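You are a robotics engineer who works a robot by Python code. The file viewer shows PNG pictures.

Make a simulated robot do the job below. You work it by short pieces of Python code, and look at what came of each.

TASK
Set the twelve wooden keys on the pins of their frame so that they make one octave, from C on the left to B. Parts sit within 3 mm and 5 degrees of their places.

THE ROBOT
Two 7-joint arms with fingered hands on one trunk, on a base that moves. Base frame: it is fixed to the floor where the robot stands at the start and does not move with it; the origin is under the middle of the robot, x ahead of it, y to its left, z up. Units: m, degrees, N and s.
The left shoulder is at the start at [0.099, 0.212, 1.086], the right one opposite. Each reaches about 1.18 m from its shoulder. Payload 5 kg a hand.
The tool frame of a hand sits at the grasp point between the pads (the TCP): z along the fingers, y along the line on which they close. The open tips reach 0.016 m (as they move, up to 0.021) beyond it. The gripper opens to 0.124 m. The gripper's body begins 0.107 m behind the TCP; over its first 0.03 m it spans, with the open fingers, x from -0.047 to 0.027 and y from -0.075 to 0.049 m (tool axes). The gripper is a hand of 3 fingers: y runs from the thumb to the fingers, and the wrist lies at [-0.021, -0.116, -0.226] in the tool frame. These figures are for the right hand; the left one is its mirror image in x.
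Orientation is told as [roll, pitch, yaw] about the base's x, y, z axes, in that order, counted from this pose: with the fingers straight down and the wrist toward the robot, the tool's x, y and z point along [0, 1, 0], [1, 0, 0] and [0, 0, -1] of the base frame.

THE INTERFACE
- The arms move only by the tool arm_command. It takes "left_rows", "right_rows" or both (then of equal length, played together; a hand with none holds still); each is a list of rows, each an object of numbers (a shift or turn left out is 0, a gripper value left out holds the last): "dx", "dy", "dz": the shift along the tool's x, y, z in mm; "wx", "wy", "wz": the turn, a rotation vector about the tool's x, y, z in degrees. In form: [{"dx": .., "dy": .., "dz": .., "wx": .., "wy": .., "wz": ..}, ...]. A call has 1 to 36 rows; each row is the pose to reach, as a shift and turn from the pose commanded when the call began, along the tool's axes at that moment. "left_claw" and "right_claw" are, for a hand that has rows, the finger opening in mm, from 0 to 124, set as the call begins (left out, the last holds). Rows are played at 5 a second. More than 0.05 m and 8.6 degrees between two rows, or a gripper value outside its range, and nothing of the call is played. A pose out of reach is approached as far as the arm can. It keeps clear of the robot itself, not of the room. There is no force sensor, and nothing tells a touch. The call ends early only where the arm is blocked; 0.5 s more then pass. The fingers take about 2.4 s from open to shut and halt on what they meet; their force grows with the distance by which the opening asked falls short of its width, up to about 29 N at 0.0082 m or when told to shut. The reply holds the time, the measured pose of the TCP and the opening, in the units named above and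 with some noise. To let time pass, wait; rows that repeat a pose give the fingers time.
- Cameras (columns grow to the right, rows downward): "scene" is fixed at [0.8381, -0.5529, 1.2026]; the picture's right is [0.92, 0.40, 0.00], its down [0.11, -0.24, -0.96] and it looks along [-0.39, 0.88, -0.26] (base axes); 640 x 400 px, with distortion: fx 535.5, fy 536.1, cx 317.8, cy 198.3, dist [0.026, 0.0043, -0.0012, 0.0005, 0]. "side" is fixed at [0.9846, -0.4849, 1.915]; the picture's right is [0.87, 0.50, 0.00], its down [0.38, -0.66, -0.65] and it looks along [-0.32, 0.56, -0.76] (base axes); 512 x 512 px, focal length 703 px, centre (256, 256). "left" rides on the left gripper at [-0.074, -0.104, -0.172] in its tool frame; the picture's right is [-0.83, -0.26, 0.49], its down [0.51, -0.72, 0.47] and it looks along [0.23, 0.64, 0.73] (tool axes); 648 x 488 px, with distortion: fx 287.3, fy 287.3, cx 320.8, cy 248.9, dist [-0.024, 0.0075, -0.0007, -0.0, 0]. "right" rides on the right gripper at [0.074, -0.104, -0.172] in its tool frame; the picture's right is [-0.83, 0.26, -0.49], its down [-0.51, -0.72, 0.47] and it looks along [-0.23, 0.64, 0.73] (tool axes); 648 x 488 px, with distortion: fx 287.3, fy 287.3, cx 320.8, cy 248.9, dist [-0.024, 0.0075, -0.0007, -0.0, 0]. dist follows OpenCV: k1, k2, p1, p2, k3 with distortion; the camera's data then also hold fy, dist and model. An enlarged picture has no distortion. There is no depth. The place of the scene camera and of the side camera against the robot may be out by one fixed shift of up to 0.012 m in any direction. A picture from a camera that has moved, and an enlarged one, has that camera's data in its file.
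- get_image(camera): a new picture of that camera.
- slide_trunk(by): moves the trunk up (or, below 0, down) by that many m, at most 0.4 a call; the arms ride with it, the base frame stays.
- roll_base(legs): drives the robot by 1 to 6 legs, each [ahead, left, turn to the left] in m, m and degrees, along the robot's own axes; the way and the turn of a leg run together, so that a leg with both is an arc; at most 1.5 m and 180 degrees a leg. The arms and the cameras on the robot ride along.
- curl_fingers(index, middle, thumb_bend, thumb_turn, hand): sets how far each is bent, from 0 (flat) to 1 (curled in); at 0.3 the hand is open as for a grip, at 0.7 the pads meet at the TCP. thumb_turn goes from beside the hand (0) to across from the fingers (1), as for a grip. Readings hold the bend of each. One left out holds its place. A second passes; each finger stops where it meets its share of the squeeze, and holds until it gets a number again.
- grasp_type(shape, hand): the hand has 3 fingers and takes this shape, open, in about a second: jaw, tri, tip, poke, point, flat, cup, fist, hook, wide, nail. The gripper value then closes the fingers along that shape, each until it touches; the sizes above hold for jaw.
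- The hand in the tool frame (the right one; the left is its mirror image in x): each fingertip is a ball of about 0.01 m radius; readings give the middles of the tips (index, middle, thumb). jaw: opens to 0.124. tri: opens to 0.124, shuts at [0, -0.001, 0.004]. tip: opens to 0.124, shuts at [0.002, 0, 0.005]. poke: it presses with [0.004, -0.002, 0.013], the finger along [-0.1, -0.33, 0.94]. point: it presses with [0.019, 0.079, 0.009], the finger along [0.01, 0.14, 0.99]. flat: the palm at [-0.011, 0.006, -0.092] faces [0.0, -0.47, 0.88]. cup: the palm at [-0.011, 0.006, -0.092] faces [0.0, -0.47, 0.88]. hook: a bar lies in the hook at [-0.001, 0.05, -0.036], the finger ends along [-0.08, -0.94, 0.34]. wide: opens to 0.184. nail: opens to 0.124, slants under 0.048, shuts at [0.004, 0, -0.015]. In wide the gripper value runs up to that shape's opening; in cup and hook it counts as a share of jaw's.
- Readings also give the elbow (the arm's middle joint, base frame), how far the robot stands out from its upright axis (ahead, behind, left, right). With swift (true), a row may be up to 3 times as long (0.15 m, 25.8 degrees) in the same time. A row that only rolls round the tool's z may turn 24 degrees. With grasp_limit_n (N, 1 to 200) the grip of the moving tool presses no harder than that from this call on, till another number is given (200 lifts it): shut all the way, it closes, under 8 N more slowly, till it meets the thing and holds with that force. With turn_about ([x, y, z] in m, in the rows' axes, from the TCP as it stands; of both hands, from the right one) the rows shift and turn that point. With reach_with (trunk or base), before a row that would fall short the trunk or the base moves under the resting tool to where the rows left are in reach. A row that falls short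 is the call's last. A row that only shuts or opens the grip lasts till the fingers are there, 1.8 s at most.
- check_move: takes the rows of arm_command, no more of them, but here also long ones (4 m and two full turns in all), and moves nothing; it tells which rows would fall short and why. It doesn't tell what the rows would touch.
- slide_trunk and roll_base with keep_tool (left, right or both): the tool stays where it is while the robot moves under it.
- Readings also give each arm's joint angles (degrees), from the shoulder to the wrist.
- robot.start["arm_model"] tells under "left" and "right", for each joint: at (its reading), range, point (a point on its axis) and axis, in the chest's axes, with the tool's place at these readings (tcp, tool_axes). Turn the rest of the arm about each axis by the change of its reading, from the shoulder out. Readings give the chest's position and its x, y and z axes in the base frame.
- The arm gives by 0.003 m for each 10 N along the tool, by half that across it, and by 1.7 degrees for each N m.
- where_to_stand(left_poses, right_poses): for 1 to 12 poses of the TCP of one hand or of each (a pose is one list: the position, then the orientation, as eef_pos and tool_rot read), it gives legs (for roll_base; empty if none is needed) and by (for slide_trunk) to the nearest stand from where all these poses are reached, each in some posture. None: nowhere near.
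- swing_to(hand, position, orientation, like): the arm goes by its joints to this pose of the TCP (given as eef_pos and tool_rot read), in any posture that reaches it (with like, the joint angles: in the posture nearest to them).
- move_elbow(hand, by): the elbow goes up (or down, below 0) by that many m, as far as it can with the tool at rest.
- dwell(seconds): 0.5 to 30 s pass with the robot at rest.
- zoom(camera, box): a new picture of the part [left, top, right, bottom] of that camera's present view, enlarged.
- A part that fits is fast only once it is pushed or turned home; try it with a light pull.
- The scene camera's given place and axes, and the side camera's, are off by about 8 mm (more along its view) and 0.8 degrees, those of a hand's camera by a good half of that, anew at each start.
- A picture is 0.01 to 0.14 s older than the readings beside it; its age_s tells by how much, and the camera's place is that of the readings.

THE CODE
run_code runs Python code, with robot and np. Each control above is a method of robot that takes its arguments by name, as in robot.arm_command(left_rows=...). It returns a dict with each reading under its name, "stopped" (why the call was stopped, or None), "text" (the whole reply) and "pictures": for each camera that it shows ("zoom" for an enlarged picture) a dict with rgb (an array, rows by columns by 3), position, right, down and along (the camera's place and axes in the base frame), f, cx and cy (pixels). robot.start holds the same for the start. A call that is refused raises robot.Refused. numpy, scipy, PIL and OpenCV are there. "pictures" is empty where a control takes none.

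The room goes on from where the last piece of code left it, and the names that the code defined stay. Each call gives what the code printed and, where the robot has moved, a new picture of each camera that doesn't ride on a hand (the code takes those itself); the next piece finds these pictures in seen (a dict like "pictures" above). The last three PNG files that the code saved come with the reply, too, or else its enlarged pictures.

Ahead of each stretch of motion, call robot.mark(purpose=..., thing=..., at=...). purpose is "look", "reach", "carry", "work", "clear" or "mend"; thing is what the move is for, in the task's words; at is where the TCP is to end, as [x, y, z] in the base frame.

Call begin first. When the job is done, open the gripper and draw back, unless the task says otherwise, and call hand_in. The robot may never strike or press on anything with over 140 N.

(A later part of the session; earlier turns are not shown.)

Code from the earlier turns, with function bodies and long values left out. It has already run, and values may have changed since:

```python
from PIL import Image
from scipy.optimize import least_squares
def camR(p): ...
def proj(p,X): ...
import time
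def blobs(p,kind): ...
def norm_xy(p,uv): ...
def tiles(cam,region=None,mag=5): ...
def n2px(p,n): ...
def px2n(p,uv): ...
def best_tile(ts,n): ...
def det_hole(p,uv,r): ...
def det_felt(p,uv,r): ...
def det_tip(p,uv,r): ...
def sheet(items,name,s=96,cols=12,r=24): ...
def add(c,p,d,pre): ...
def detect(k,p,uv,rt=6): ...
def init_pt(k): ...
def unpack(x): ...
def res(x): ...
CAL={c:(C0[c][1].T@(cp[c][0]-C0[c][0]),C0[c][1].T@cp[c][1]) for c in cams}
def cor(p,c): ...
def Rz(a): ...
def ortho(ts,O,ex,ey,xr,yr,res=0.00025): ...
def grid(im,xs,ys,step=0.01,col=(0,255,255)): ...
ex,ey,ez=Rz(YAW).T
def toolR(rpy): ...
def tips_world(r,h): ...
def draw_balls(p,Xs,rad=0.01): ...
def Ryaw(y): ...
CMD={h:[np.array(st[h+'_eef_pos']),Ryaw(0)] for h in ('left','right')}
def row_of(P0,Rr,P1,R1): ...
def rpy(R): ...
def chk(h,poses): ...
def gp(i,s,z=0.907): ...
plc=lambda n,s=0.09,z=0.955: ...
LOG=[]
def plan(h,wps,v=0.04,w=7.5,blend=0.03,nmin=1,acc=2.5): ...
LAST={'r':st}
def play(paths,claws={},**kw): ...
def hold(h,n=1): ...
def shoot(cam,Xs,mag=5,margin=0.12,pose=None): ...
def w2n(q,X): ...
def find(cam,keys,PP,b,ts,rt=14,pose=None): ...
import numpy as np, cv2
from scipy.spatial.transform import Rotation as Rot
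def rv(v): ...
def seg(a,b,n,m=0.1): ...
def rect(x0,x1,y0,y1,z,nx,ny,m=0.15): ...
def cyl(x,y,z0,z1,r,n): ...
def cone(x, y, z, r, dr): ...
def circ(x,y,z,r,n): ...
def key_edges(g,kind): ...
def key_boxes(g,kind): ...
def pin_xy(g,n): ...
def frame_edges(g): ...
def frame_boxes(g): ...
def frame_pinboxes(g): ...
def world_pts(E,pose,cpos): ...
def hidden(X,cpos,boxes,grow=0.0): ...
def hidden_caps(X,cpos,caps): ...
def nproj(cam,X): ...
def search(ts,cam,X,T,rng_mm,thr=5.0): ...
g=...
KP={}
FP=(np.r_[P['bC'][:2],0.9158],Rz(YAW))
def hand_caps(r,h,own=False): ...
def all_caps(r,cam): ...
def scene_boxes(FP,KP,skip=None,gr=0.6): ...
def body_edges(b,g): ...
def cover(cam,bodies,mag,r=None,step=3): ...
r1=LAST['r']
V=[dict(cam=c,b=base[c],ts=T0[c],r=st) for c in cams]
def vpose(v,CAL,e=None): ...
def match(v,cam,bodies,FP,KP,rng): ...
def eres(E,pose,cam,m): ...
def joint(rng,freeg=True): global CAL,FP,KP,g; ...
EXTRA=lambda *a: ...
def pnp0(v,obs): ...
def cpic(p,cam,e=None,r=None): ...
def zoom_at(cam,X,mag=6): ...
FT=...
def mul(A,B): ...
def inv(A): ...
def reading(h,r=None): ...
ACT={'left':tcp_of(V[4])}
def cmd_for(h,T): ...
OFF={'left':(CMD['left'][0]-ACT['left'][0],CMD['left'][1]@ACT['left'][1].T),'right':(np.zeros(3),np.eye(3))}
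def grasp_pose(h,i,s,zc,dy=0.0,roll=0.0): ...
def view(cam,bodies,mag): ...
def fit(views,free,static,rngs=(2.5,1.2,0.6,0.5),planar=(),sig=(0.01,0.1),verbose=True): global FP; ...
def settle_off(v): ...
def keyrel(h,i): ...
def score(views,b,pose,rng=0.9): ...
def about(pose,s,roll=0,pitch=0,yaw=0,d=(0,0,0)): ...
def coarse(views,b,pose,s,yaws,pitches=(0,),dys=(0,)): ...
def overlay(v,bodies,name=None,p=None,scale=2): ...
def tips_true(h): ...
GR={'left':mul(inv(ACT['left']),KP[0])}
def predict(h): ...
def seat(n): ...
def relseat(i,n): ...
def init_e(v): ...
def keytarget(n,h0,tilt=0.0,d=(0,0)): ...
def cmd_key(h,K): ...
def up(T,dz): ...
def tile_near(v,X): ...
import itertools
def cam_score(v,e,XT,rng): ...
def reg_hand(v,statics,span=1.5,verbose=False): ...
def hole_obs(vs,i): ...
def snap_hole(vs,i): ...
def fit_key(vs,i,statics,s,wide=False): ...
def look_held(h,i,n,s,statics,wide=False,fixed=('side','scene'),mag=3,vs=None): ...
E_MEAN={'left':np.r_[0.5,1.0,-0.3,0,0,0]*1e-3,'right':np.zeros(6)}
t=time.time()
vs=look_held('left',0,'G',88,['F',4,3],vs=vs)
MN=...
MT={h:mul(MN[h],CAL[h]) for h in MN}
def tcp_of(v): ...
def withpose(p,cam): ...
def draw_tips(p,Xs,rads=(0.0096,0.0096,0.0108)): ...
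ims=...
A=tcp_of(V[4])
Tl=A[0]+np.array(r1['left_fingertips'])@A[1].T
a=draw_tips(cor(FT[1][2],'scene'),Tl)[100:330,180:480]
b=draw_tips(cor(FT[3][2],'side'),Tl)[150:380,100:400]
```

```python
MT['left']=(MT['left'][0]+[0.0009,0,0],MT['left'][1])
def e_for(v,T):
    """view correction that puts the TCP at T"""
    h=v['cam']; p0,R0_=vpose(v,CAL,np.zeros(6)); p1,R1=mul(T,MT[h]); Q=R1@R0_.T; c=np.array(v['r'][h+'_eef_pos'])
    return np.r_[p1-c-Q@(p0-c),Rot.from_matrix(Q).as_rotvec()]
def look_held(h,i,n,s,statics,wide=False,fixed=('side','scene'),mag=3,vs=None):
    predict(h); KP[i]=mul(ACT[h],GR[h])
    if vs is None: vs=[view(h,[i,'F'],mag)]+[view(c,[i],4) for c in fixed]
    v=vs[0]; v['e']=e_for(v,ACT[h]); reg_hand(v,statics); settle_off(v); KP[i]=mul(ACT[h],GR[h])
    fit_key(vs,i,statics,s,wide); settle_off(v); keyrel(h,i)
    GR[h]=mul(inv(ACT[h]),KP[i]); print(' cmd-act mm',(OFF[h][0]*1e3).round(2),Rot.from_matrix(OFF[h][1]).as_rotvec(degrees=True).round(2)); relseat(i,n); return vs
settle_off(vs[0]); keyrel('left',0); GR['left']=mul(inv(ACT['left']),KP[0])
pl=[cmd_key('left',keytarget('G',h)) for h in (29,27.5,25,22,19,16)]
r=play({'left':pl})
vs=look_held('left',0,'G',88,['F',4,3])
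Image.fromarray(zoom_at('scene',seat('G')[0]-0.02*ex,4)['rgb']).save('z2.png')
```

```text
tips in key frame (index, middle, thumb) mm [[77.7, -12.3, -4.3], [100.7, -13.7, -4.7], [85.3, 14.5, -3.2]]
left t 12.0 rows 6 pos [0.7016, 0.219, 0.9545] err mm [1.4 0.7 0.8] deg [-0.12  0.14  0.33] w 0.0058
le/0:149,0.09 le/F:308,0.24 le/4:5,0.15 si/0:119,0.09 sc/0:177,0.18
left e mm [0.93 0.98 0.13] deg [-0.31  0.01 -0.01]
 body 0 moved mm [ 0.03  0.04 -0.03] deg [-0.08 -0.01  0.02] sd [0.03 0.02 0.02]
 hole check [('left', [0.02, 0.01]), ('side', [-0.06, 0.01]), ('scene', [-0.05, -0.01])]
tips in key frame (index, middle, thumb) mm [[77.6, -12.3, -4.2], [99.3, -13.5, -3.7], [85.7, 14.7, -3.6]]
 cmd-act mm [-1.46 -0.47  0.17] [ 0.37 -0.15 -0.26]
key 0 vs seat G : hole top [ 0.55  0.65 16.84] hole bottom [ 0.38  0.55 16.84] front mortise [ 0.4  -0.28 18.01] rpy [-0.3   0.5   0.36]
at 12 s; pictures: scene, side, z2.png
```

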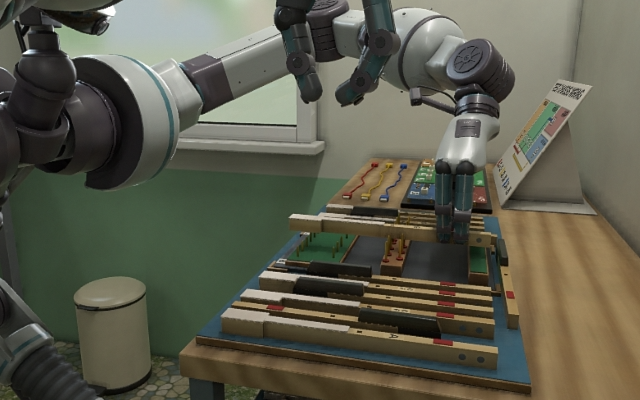

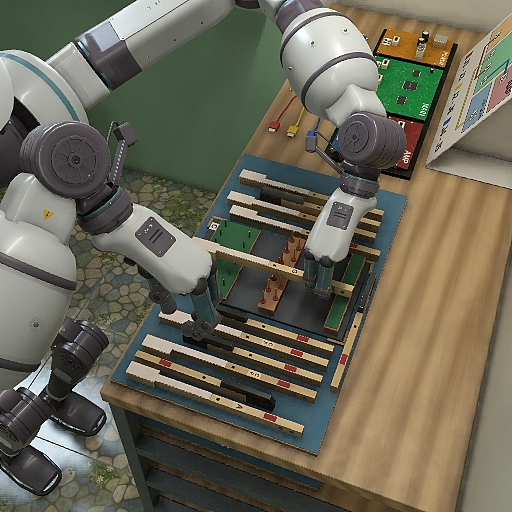

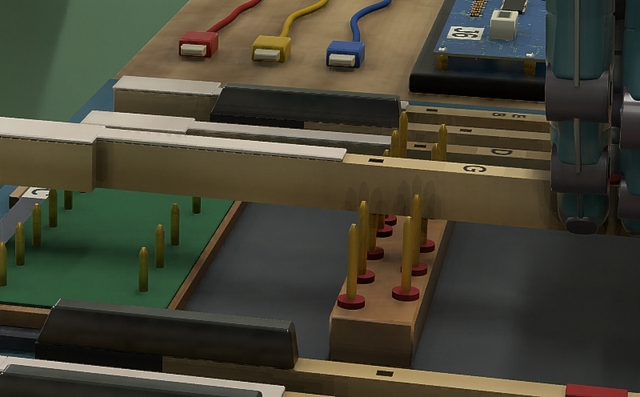

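```python
pl=[cmd_key('left',keytarget('G',h,d=(0.2,0.2))) for h in (14,11,8,5.5,3.5,1.5)]
r=play({'left':pl})
vs=look_held('left',0,'G',88,['F',4,3])
```

```text
left t 13.5 rows 6 pos [0.7029, 0.2156, 0.9394] err mm [ 2.8 -1.7  0.3] deg [-0.24  0.12  0.11] w 0.0058
le/0:145,0.09 le/F:302,0.28 le/4:5,0.96 si/0:115,0.09 sc/0:166,0.15
left e mm [ 0.39  1.51 -1.13] deg [-0.33  0.18 -0.03]
 body 0 moved mm [-0.35 -0.05 -0.02] deg [-0.09 -0.02  0.  ] sd [0.03 0.02 0.02]
 hole check [('left', [0.74, 0.46]), ('side', [-0.06, 0.22])]
tips in key frame (index, middle, thumb) mm [[77.7, -12.7, -4.7], [99.4, -13.8, -4.3], [85.6, 14.3, -4.2]]
 cmd-act mm [-2.44  0.76  0.95] [ 0.59 -0.24 -0.15]
key 0 vs seat G : hole top [ 0.97 -0.2   1.35] hole bottom [ 0.95 -0.27  1.35] front mortise [0.94 0.65 1.51] rpy [-0.21  0.06 -0.39]
at 14 s; pictures: scene, side, 241_zoom.png, 243_zoom.png, 244_zoom.png
```

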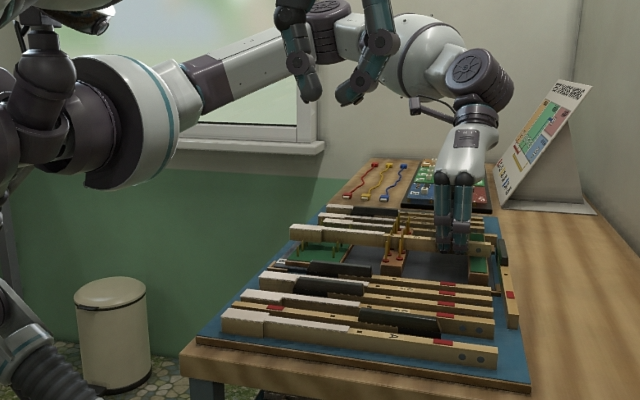

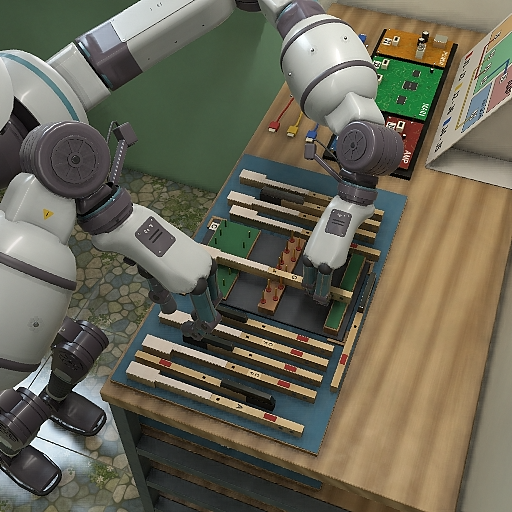

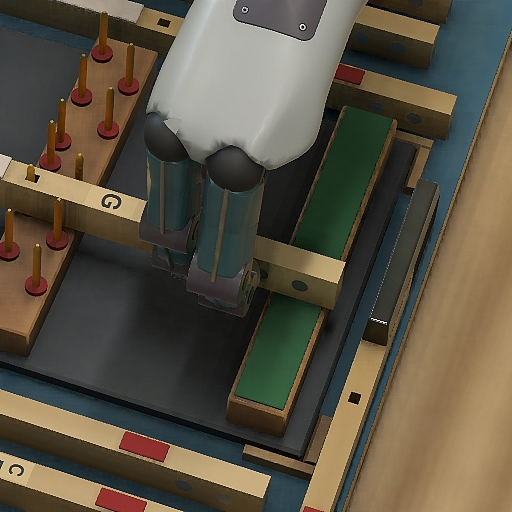

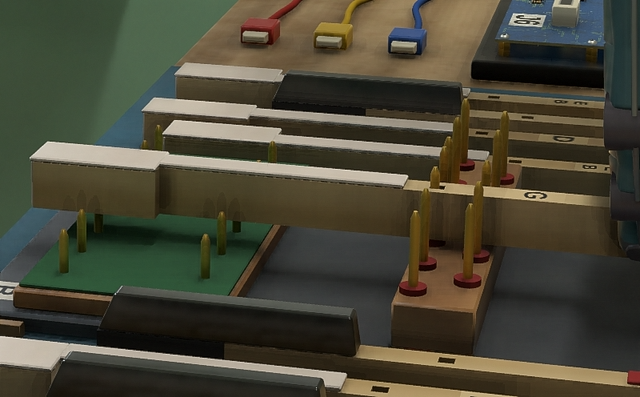

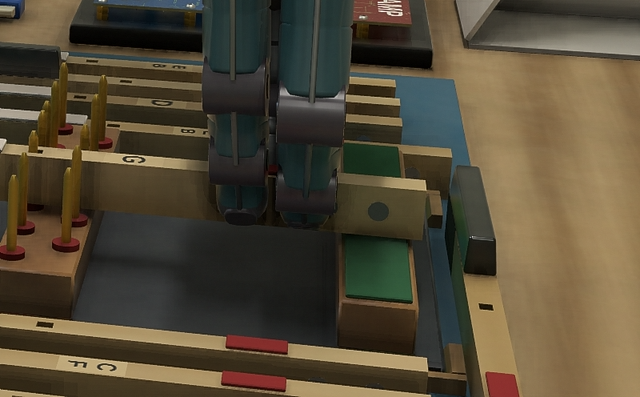

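```python
fl=lambda a:[float(x) for x in a]
PLACED={}
robot.mark(purpose='clear',thing='G key',at=fl(ACT['left'][0]+[0,0,0.03]))
r=play({'left':hold('left',1)},{'left':20})
KP[0]=seat('G'); PLACED[0]='G'
T=grasp_pose('left',4,60,-2.3,dy=-0.2,roll=-2.4); Tp=cmd_for('left',up(T,0.022)); c0=CMD['left']
robot.mark(purpose='reach',thing='E/B key',at=fl(T[0]))
zt=0.975
r=play({'left':plan('left',[(np.r_[c0[0][:2],zt],c0[1]),(np.r_[Tp[0][:2],zt],Tp[1]),Tp],blend=[0.018,0.022])})
def look_free(h,bodies,statics,planar=(),mag=3,fixed=()):
    predict(h); v=view(h,list(dict.fromkeys(list(bodies)+list(statics))),mag); v['e']=e_for(v,ACT[h]); reg_hand(v,statics)
    vs=[v]+[view(c,bodies,4) for c in fixed]
    if bodies: fit(vs,bodies,[b for b in statics if b not in bodies],rngs=(1.5,1,0.6,0.5),planar=planar)
    settle_off(v); print(' cmd-act mm',(OFF[h][0]*1e3).round(2),Rot.from_matrix(OFF[h][1]).as_rotvec(degrees=True).round(2)); return vs
vs=look_free('left',[4,0,'F'],['F',3,2,4],planar=(4,'F'),fixed=('side','scene')); relseat(0,'G'); keyrel('left',4)
overlay(vs[0],[0,4,3,'F'],'z1.png');
```

```text
left t 14.9 rows 1 pos [0.7029, 0.2157, 0.9395] err mm [ 2.8 -1.6  0.4] deg [-0.24  0.12  0.01] w 0.0207
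left t 17.0 rows 8 pos [0.6719, 0.3472, 0.9347] err mm [-0.8 -0.7  0.1] deg [-0.16  0.11  0.12] w 0.0211
le/4:147,0.17 le/0:149,0.21 le/F:330,0.22 le/3:173,0.14 le/2:130,0.20 si/4:152,0.08 si/0:156,0.07 si/F:359,0.18 sc/4:123,0.18 sc/0:192,0.13 sc/F:283,0.31
left e mm [-0.04 -0.28 -0.73] deg [-0.01  0.04  0.08]
 body 4 moved mm [0.01 0.02 0.  ] deg [-0.   -0.   -0.02] sd [0.03 0.02 0.  ]
 body 0 moved mm [ 0.95 -0.24  0.17] deg [ 0.04 -0.01 -0.47] sd [0.03 0.02 0.02]
 body F moved mm [-0.07 -0.02  0.  ] deg [-0.    0.    0.02] sd [0.02 0.02 0.  ]
 cmd-act mm [-0.66  1.54 -0.05] [ 0.09 -0.04  0.04]
key 0 vs seat G : hole top [ 0.94 -0.38  0.17] hole bottom [ 0.95 -0.36  0.17] front mortise [0.94 0.77 0.13] rpy [ 0.04 -0.02 -0.49]
tips in key frame (index, middle, thumb) mm [[50.3, -21.5, 20.6], [73.2, -21.2, 21.2], [58.2, 19.3, 21.9]]
at 17 s; pictures: scene, side, z1.png
```

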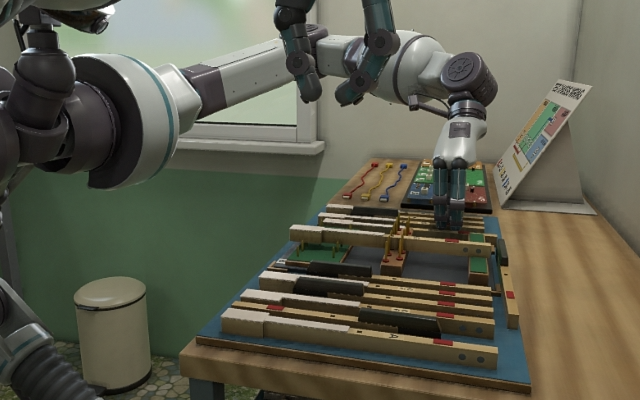

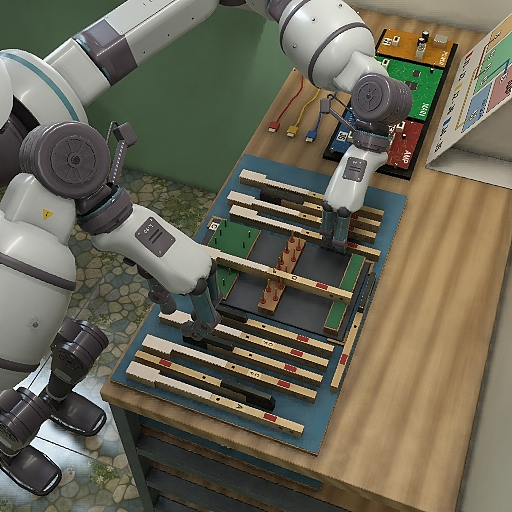

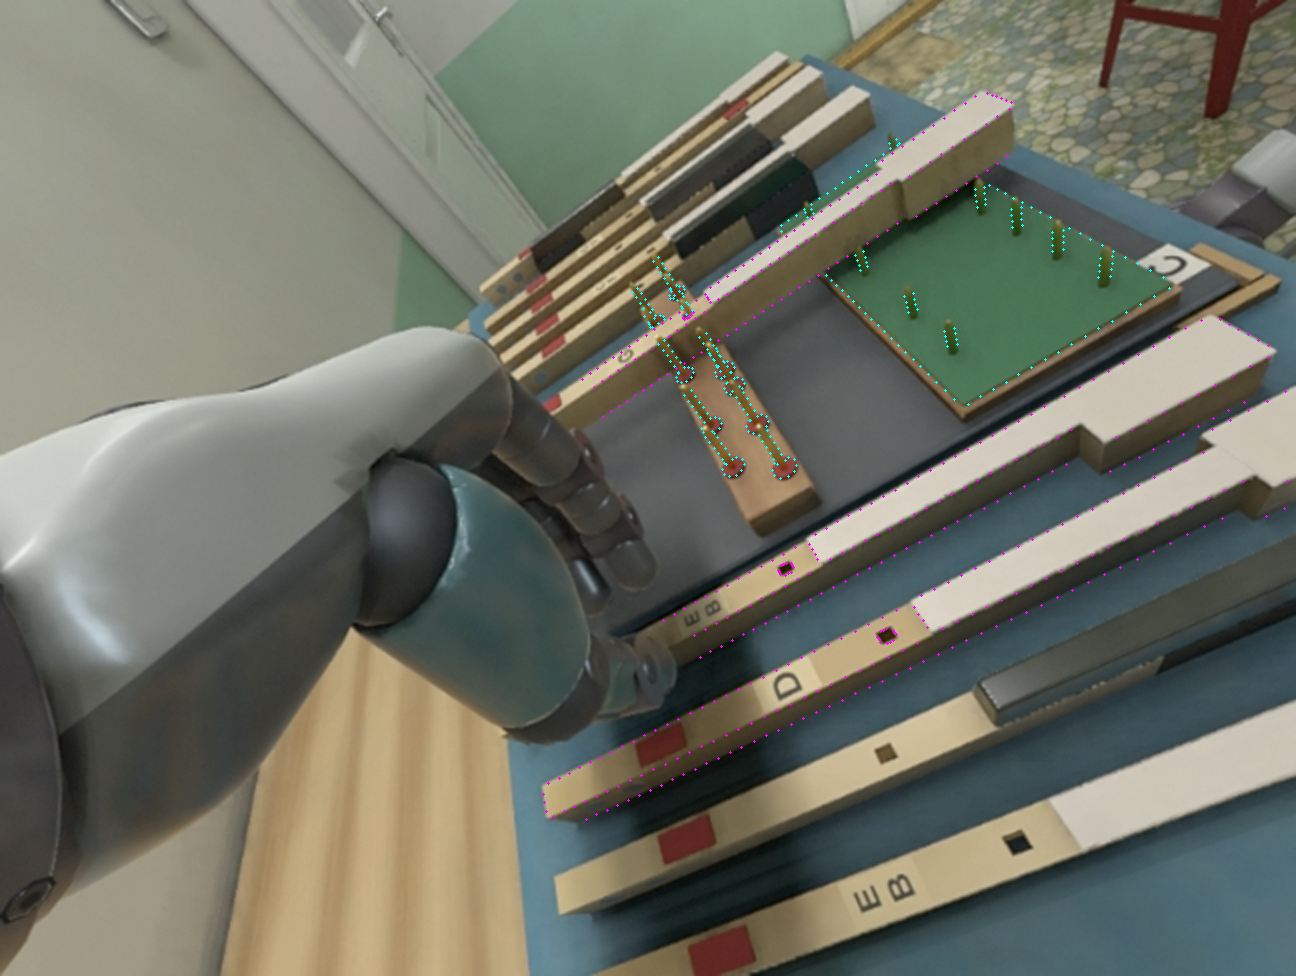

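```python
OM={'left':[np.array([-1.0,0.25,0.8])*1e-3,np.radians([0.2,-0.12,-0.1])],'right':[np.zeros(3),np.zeros(3)]}
WB=np.array([0.7,0.35,0.6])
def offb(h): return (WB*OFF[h][0]+(1-WB)*OM[h][0], rv(0.5*Rot.from_matrix(OFF[h][1]).as_rotvec()+0.5*OM[h][1]))
def cmd_for(h,T):
    o=offb(h); return (T[0]+o[0],o[1]@T[1])
def predict(h):
    o=offb(h); ACT[h]=(CMD[h][0]-o[0],o[1].T@CMD[h][1]); return ACT[h]
T=grasp_pose('left',4,60,-2.4,dy=-0.3,roll=-2.4)
r=play({'left':[cmd_for('left',up(T,d*1e-3)) for d in (19,13,7,2.5,0)]},{'left':16})
vs=look_free('left',[4,3],['F',2,1,0],planar=(4,3)); keyrel('left',4)
Image.fromarray(np.hstack([zoom_at('left',T[0],4)['rgb'],zoom_at('side',T[0],6)['rgb'][:488]])).save('z1.png')
```

```text
left t 18.5 rows 5 pos [0.6743, 0.3472, 0.9148] err mm [-0.1 -0.6  2.9] deg [-0.18  0.28 -0.19] w 0.0156
le/4:142,0.10 le/3:161,0.11 le/F:310,0.23 le/2:130,0.17 le/1:105,0.19 le/0:150,0.16
left e mm [ 1.3  -0.29 -0.23] deg [ 0.32 -0.25 -0.03]
 body 4 moved mm [ 0.02 -0.1  -0.  ] deg [-0.   -0.   -0.02] sd [0.03 0.02 0.  ]
 body 3 moved mm [ 0.   -0.03 -0.  ] deg [-0.   -0.   -0.01] sd [0.03 0.01 0.  ]
 cmd-act mm [-0.99  1.28 -2.9 ] [-0.09  0.03  0.12]
tips in key frame (index, middle, thumb) mm [[51.7, -17.7, 0.7], [76.0, -18.5, 0.9], [60.8, 19.1, -0.3]]
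at 18 s; pictures: scene, side, z1.png
```

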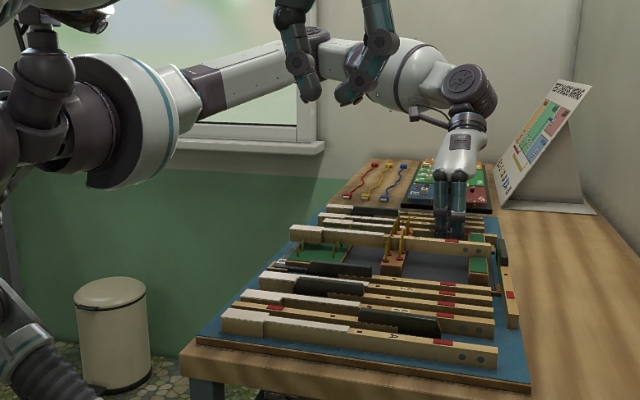

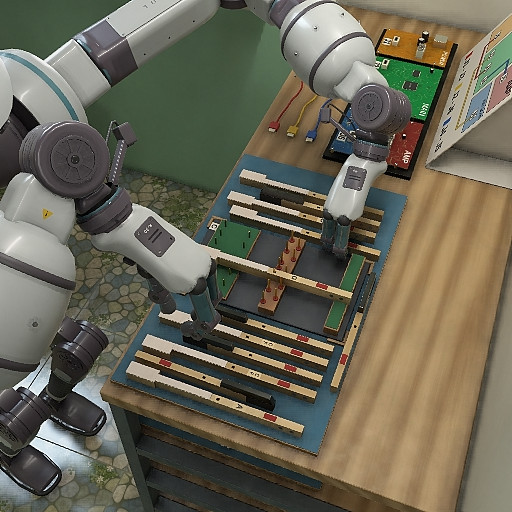

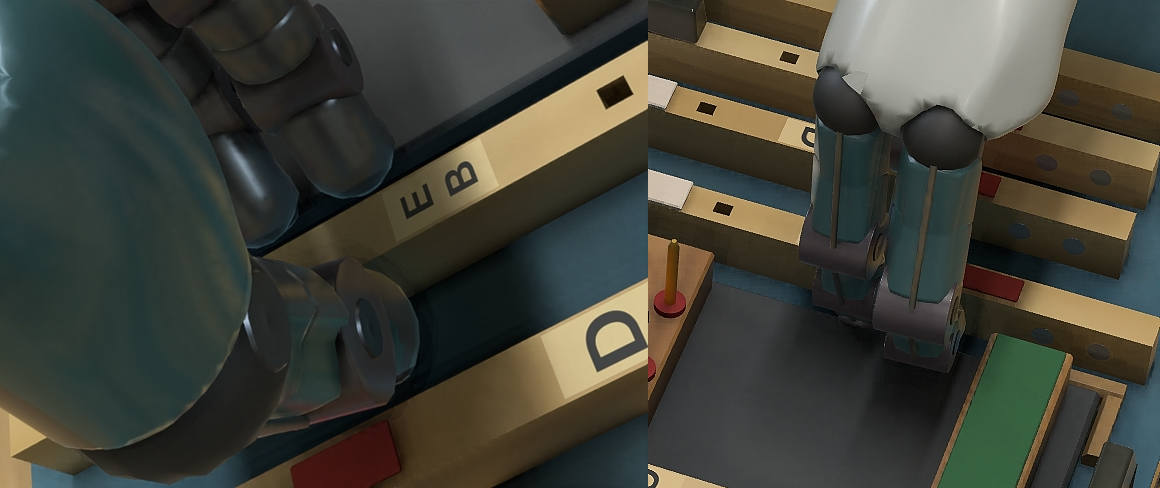

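```python
def fit_line(views,a,b,rng=2.0,pose=None):
    """line along x in the frame: refine its (y,z)"""
    pose=pose or FP; d=np.zeros(2)
    for rg in (rng,1.0,0.6):
        E=seg(np.add(a,[0,d[0],d[1]]),np.add(b,[0,d[0],d[1]]),20,0.0); ms=[]
        for v in views:
            cam=vpose(v,CAL,v['e'] if v['cam'] in('left','right') else None); X,T=world_pts(E,pose,cam[0])
            I=np.where(~hidden_caps(X,cam[0],all_caps(v['r'],v['cam']))&~hidden(X,cam[0],v.get('boxes',[])))[0]
            if len(I):
                m=search(v['ts'],cam,X[I],T[I],rg,thr=2.5)
                if len(m): m[:,0]=I[m[:,0].astype(int)]; ms.append((cam,m,v['cam']))
        def f(x,det=False):
            E2=E.copy(); E2[:,1:3]+=x; r=[eres(E2,pose,c,m) for c,m,_ in ms]
            return r if det else np.concatenate(r)
        s=least_squares(f,np.zeros(2),loss='cauchy',f_scale=0.5); d+=s.x
    print('y,z',np.add(a[1:],d).round(2),[(ms[i][2],len(r),np.median(r).round(2)) for i,r in enumerate(f(s.x,True))])
O=FP[0]+[0,0,-0.021]; ims=[]
for vv in (V[1],V[2],V[4],vs[0]):
    cam=vpose(vv,CAL,vv['e'] if vv['cam']=='left' else None)
    im,xs,ys=ortho([withpose(t,cam) for t in vv['ts']],O,ex,ey,(-0.07,0.03),(0.0,0.035),0.00015); ims.append(grid((255*(im/255.)**0.55).astype(np.uint8),xs,ys,0.005))
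    print(vv['cam'],((cam[0]-O)@FP[1]*1e3).round(0))
Image.fromarray(np.vstack([np.hstack(ims[:2]),np.hstack(ims[2:])])).save('z1.png')
O=mul(KP[5],(np.array([0,-0.0058,0]),np.eye(3)))[0]
ims=[]
for vv in (V[0],V[1]):
    cam=vpose(vv,CAL,None); im,xs,ys=ortho([withpose(t,cam) for t in vv['ts']],mul(KP[9],(np.array([0,0.0058,0]),np.eye(3)))[0],-KP[9][1][:,0],ez,(0.015,0.135),(-0.022,0.025),0.0001); ims.append(grid((255*(im/255.)**0.5).astype(np.uint8),xs,ys,0.005))
Image.fromarray(np.vstack(ims)).save('z2.png')
```

```text
side [ 253. -836. 1010.]
left [-138.  141.  430.]
left [ 30. 303. 230.]
left [  2. 149. 187.]
at 18 s; pictures: z1.png, z2.png
```

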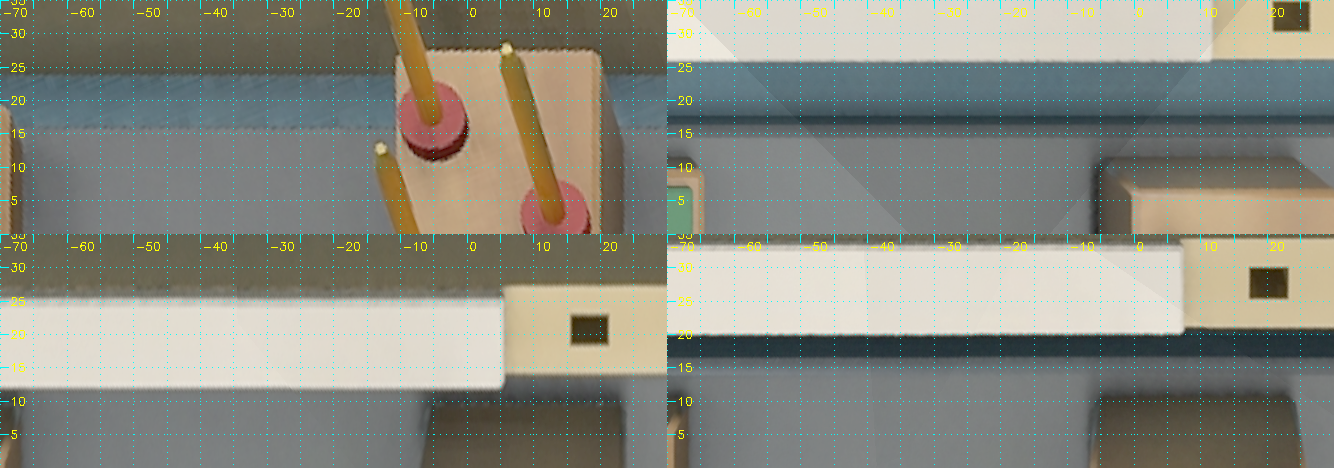

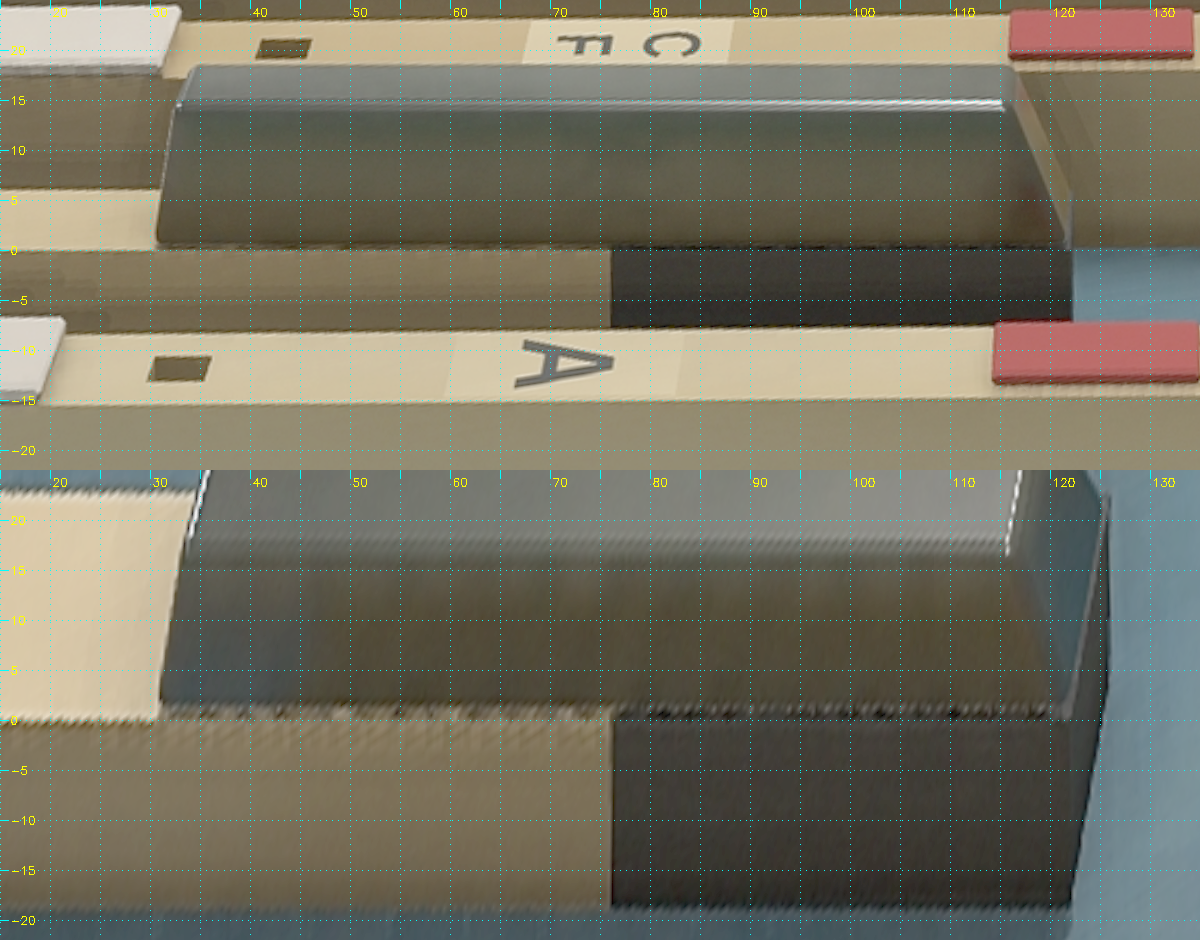

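```python
c0=CMD['left']
r=play({'left':[(c0[0]+ey*d*1e-3,c0[1]) for d in (0.5,1.8,3.0)]},{'left':12})
OFFs=OFF['left']; WB_old=WB.copy(); WB=np.array([0.7,0.35,0.8])
vs=look_free('left',[3],['F',2,1,0],planar=(3,)); WB=WB_old
vs=vs+[view('side',[4],4),view('scene',[4],4)]
K4s=KP[4]; coarse(vs,4,K4s,60,np.arange(-1,3.1,0.5),(0,),(0,1.5,3)); fit_key(vs,4,['F',2,1,0],60); keyrel('left',4)
D=mul(inv(K4s),KP[4]); print((D[0]*1e3).round(2),Rot.from_matrix(D[1]).as_euler('xyz',degrees=True).round(2))
print('tips vs frame',((tips_true('left')-FP[0])@FP[1]*1e3).round(1))
```

```text
left t 19.6 rows 3 pos [0.6762, 0.3488, 0.9125] err mm [ 2.2 -1.9  0.6] deg [-0.06  0.2  -0.08] w 0.0122
le/3:168,0.10 le/F:307,0.26 le/2:132,0.17 le/1:113,0.20 le/0:153,0.19
left e mm [0.19 0.5  0.48] deg [ 0.04  0.07 -0.03]
 body 3 moved mm [-0.03 -0.01 -0.  ] deg [-0. -0.  0.] sd [0.03 0.01 0.  ]
 cmd-act mm [-1.52  1.52  0.07] [ 0.05 -0.07  0.11]
coarse [(192.8, 0.0, 0.0, 0.0), (181.7, 0.5, 0.0, 1.5), (170.0, 0.5, 0.0, 0.0)]
le/4:136,0.11 le/F:307,0.26 le/2:132,0.17 le/1:113,0.21 le/0:153,0.19 si/4:147,0.07 sc/4:109,0.24
left e mm [0.19 0.5  0.47] deg [ 0.03  0.07 -0.03]
 body 4 moved mm [ 0.03 -0.01 -0.  ] deg [-0.03 -0.    0.01] sd [0.03 0.02 0.02]
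 hole check [('left', [-0.01, 0.05]), ('side', [-0.02, 0.02]), ('scene', [-0.12, -0.26])]
tips in key frame (index, middle, thumb) mm [[51.8, -13.2, -0.6], [76.7, -13.4, -0.3], [60.9, 15.5, -1.3]]
[ 0.09 -0.01  0.06] [ 0.07 -0.01 -0.  ]
tips vs frame [[ 70.9  22.3  -9.4]
 [ 95.8  22.   -9. ]
 [ 80.   50.9 -10. ]]
at 20 s; pictures: scene, side, 293_zoom.png, 295_zoom.png, 296_zoom.png
```

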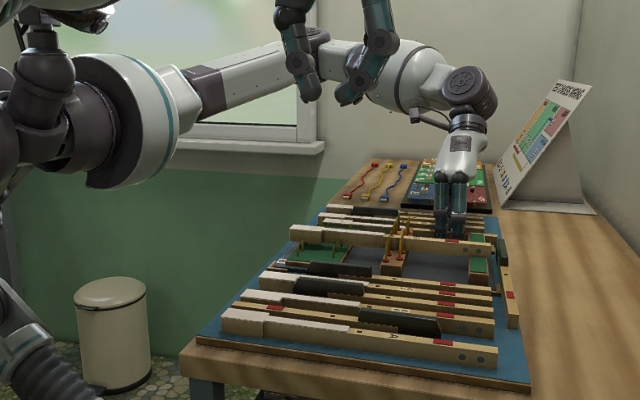

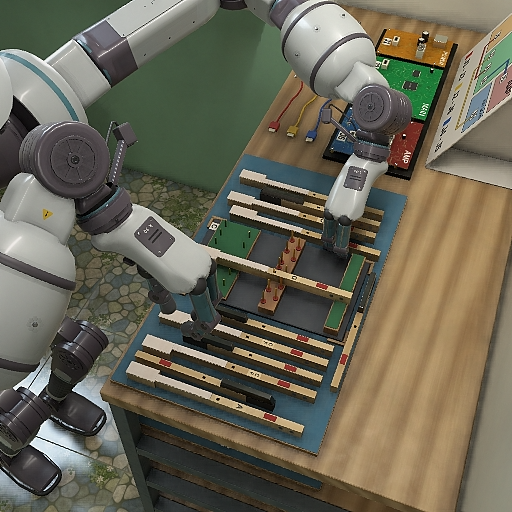

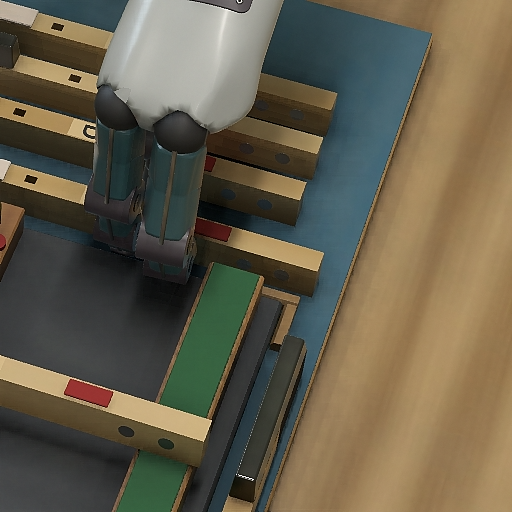

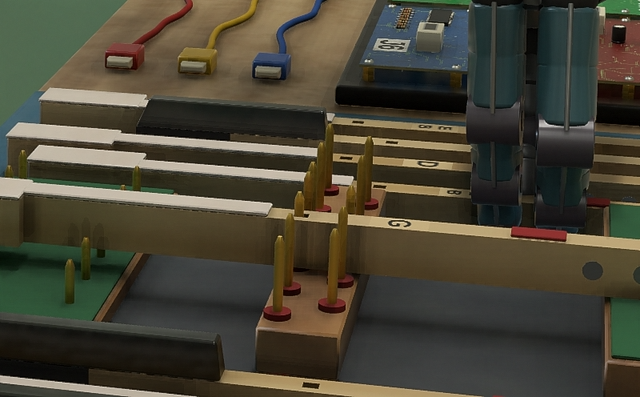

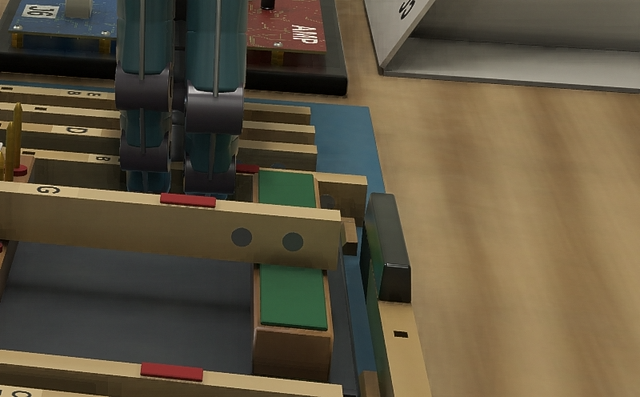

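```python
print(LAST['r']['text'])
v=vs[0]; p=zoom_at('left',ACT['left'][0],5)
a=draw_tips(withpose(p,vpose(v,CAL,v['e'])),tips_true('left'))
Image.fromarray(a).resize((1296,976)).save('z1.png')
```

```text
time_s: 19.6
left_eef_pos: [0.6762, 0.3488, 0.9125]
left_tool_rot: [-0.1, -2.3, -81.3]
left_gripper_width: 0.0122
left_shape: jaw
left_bend: [0.67, 0.67, 0.66, 1.0]
left_fingertips: [[-0.0087, 0.015, 0.0035], [0.0162, 0.0152, 0.0032], [0.0003, -0.0137, 0.003]]
left_joint angles: [-12.5, 113.0, 43.0, 101.6, 139.9, -59.7, -67.7]
left_elbow: [0.2717, 0.6434, 1.2027]
right_eef_pos: [0.633, -0.0778, 1.1716]
right_tool_rot: [0.0, 0.0, 0.0]
right_gripper_width: 0.0207
right_shape: jaw
right_bend: [0.64, 0.64, 0.63, 1.0]
right_fingertips: [[0.0086, 0.0186, 0.0052], [-0.0147, 0.0201, 0.0046], [0.0005, -0.0209, 0.0034]]
right_joint angles: [133.2, 36.2, -54.4, 118.5, 75.4, -115.1, 71.5]
right_elbow: [0.4984, -0.4703, 1.155]
left joints allow a turn about the tool's z of: [130.0, -210.0]
trunk travel left (down, up): [-0.275, 0.288]
robot x, y, heading: [-0.0017, -0.0005, -0.1]
stands out: [0.735, 0.297, 0.732, 0.563]
chest position: [0.0829, -0.0004, 1.098]
chest axes: [[0.8076, 0.0001, -0.5897], [0.0001, 1.0, 0.0002], [0.5897, -0.0002, 0.8076]]
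at 20 s; pictures: z1.png
```

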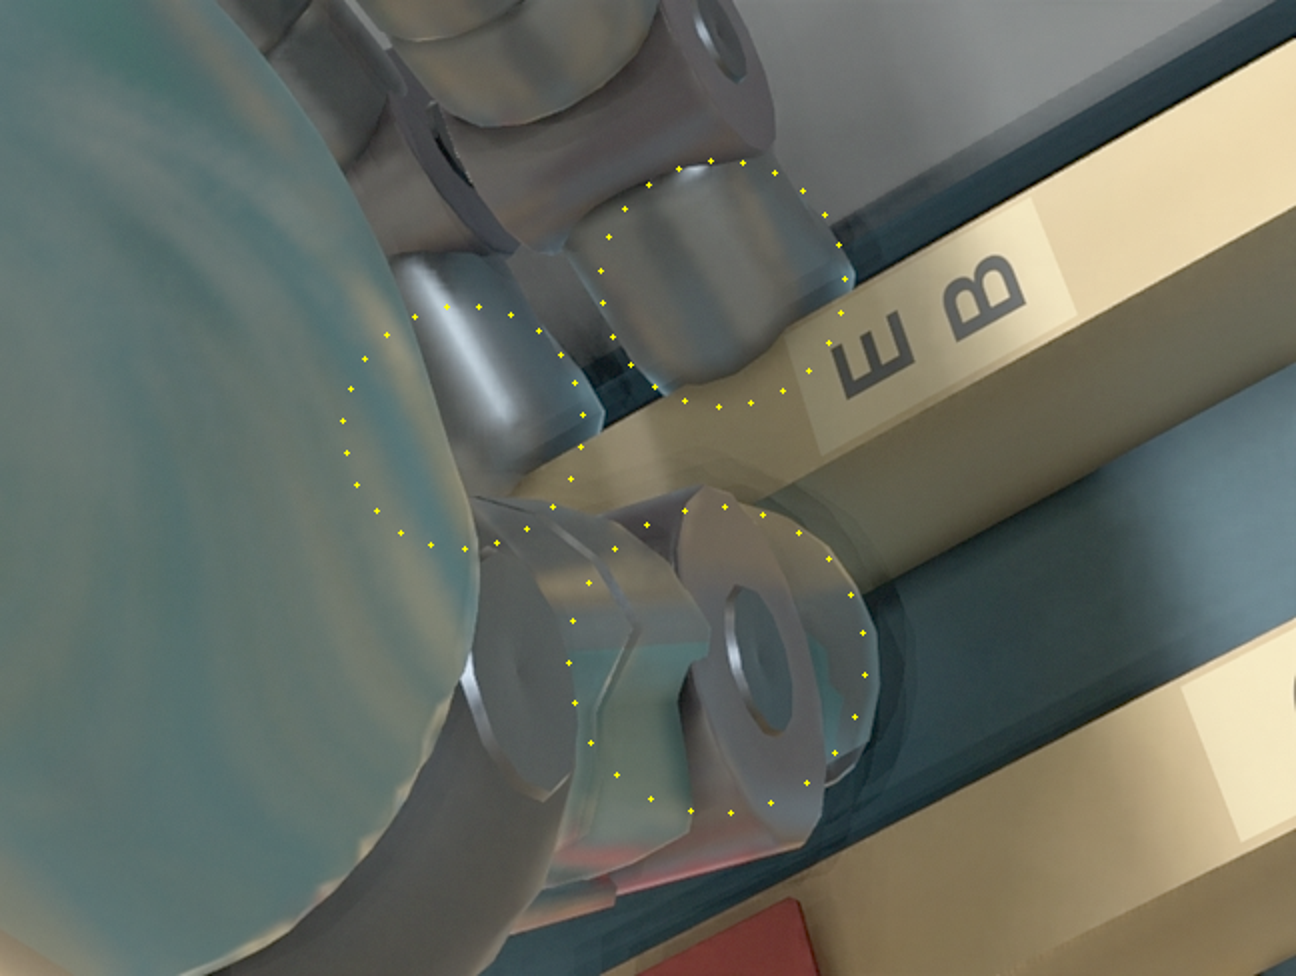

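```python
r=play({'left':hold('left',1)},{'left':0},grasp_limit_n=20)
GR['left']=mul(inv(ACT['left']),KP[4])
robot.mark(purpose='carry',thing='E/B key',at=fl(mul(seat('B'),inv(GR['left']))[0]))
c0=CMD['left']
r=play({'left':[(c0[0]+[0,0,d*1e-3],c0[1]) for d in (3,10,18,22)]})
print(r['left_fingertips'])
vs=look_held('left',4,'B',62,['F',3,2,0],wide=True)
```

```text
left t 20.2 rows 1 pos [0.6764, 0.3492, 0.9121] err mm [ 2.4 -1.5  0.2] deg [-0.05  0.1  -0.08] w 0.012
left t 21.4 rows 4 pos [0.6737, 0.3508, 0.9329] err mm [-0.3  0.1 -1. ] deg [-0.05  0.1  -0.08] w 0.0118
[[-0.0097, 0.0136, 0.0039], [0.0147, 0.0143, 0.004], [0.0001, -0.0128, 0.002]]
coarse [(213.5, -0.0, 0.0, 0.0), (203.2, -0.0, 0.0, 1.5), (202.3, 0.7, 0.0, 1.5)]
le/4:139,0.09 le/F:328,0.22 le/3:138,0.10 le/2:15,0.14 le/0:151,0.19 si/4:162,0.07 sc/4:173,0.16
left e mm [ 0.5   0.78 -0.43] deg [0.06 0.   0.01]
 body 4 moved mm [ 0.04  0.03 -0.03] deg [-0.06 -0.    0.  ] sd [0.03 0.02 0.02]
 hole check [('left', [-0.07, 0.03]), ('side', [-0.02, 0.05])]
tips in key frame (index, middle, thumb) mm [[51.0, -12.1, -1.4], [75.4, -12.8, -1.6], [60.8, 14.4, -0.9]]
 cmd-act mm [-0.35  0.5   2.1 ] [-0.01  0.02  0.1 ]
key 4 vs seat B : hole top [ 17.96 188.51  -7.71] hole bottom [ 18.12 188.74  -7.71] front mortise [ 18.15 189.2   -8.77] rpy [ 0.7  -0.48 -0.2 ]
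at 21 s; pictures: scene, side, 311_zoom.png, 313_zoom.png, 314_zoom.png
```

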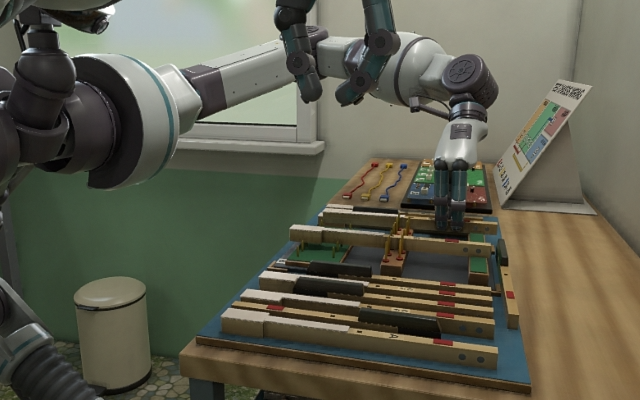

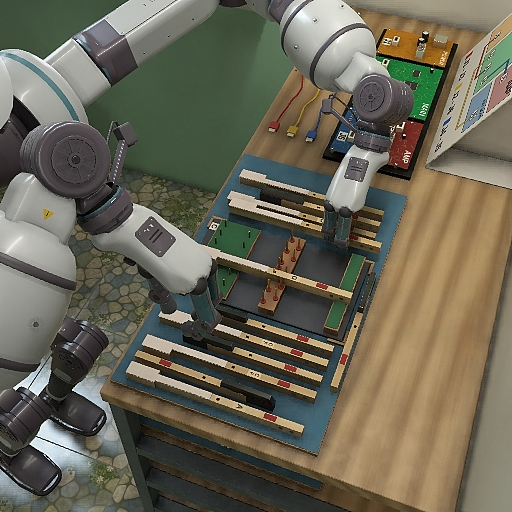

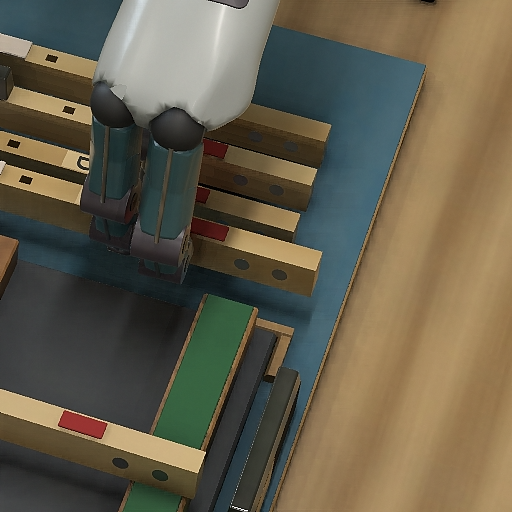

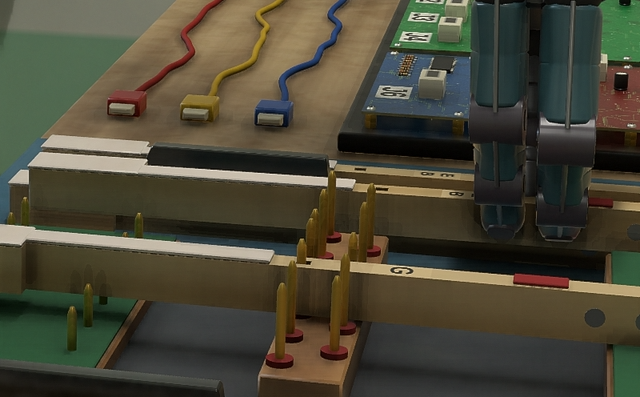

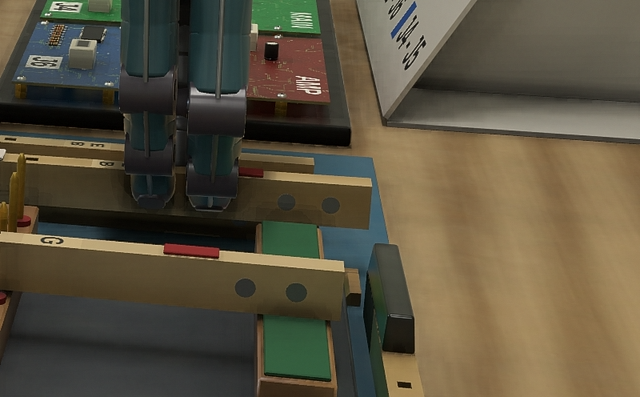

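```python
def carry_to(h,n,h0=33,tilt=0,clear=0.012):
    Th=cmd_key(h,keytarget(n,h0,tilt)); c0=CMD[h]; zt=Th[0][2]+clear
    return play({h:plan(h,[(np.r_[c0[0][:2],zt],c0[1]),up(Th,clear),Th],blend=[0.012,0.008])})
r=carry_to('left','B')
vs=look_held('left',4,'B',62,['F',0,5])
```

```text
left t 23.7 rows 9 pos [0.6861, 0.1622, 0.9727] err mm [ 0.9  0.4 -0.8] deg [ 0.27  0.05 -0.09] w 0.0118
le/4:139,0.11 le/F:245,0.33 le/0:169,0.07 le/5:2,0.42 si/4:94,0.10 sc/4:175,0.21
left e mm [ 1.53  0.82 -1.08] deg [0.02 0.16 0.04]
 body 4 moved mm [ 0.05 -0.   -0.01] deg [-0.03  0.    0.03] sd [0.03 0.02 0.02]
 hole check [('left', [-0.03, 0.01]), ('side', [-0.05, 0.08]), ('scene', [-0.06, -0.01])]
tips in key frame (index, middle, thumb) mm [[51.0, -12.1, -1.4], [75.4, -12.8, -1.7], [60.8, 14.4, -1.0]]
 cmd-act mm [-1.59 -0.93  0.93] [-0.3  -0.15  0.22]
key 4 vs seat B : hole top [ 1.24  1.3  33.52] hole bottom [ 1.32  1.46 33.52] front mortise [ 1.34  1.82 33.03] rpy [ 0.49 -0.23 -0.15]
at 24 s; pictures: scene, side, 326_zoom.png, 328_zoom.png, 329_zoom.png
```

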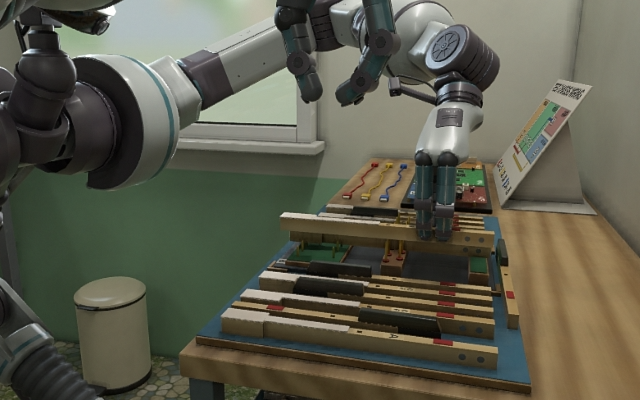

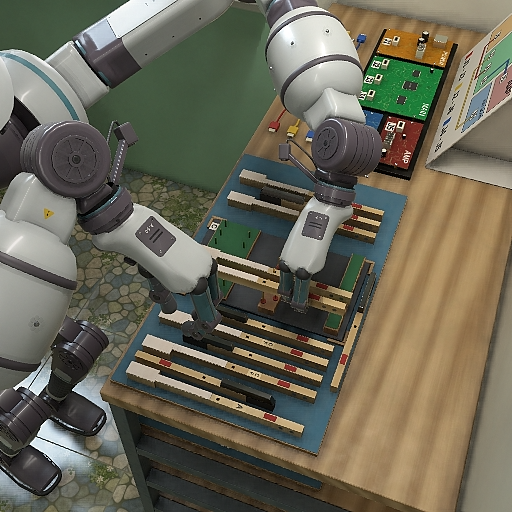

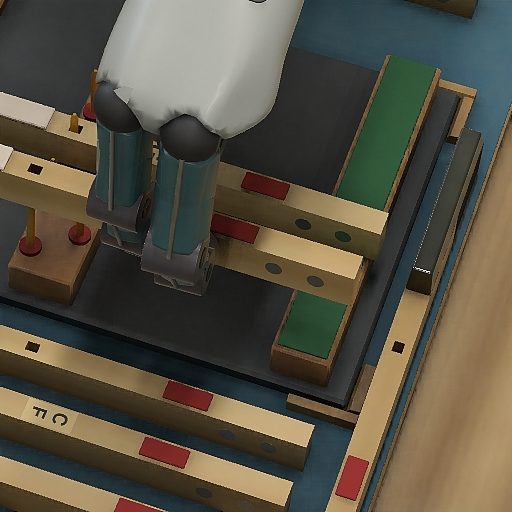

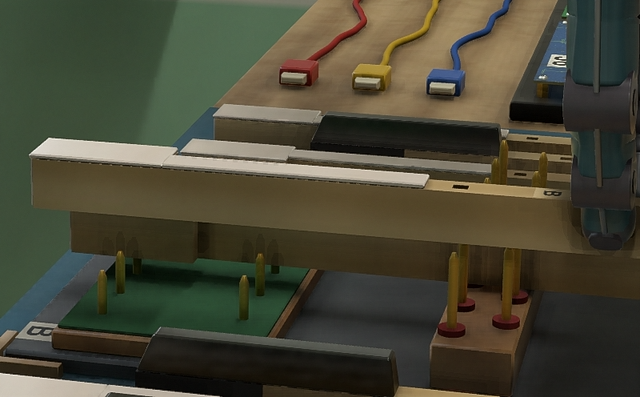

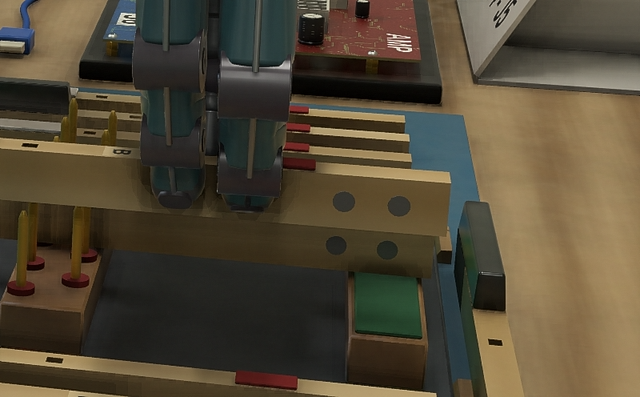

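```python
OM['left'][0]=np.array([-1.5,0.35,0.7])*1e-3; OM['left'][1]=np.radians([0.15,-0.12,0.0])
r=play({'left':[cmd_key('left',keytarget('B',h)) for h in (31,28.5,25.5,21,16,12,10.5)]})
vs=look_held('left',4,'B',62,['F',0,5])
```

```text
left t 25.5 rows 7 pos [0.6846, 0.1626, 0.9489] err mm [ 0.5  1.3 -1.3] deg [ 0.04  0.01 -0.14] w 0.0118
le/4:138,0.12 le/F:200,0.31 le/0:164,0.11 le/5:35,0.17 si/4:90,0.07 sc/4:169,0.19
left e mm [ 0.19  1.39 -1.34] deg [-0.06 -0.01  0.08]
 body 4 moved mm [ 0.03  0.01 -0.01] deg [-0.06 -0.    0.  ] sd [0.03 0.02 0.02]
 hole check [('left', [0.03, -0.0]), ('side', [-0.06, 0.04]), ('scene', [-0.03, 0.19])]
tips in key frame (index, middle, thumb) mm [[51.0, -12.0, -1.3], [75.4, -12.7, -1.6], [60.8, 14.4, -0.9]]
 cmd-act mm [-1.97  0.07  1.73] [-0.05 -0.03  0.22]
key 4 vs seat B : hole top [ 0.36 -0.1   9.5 ] hole bottom [ 0.36 -0.16  9.5 ] front mortise [0.38 0.29 9.52] rpy [-0.18  0.01 -0.19]
at 26 s; pictures: scene, side, 341_zoom.png, 343_zoom.png, 344_zoom.png
```

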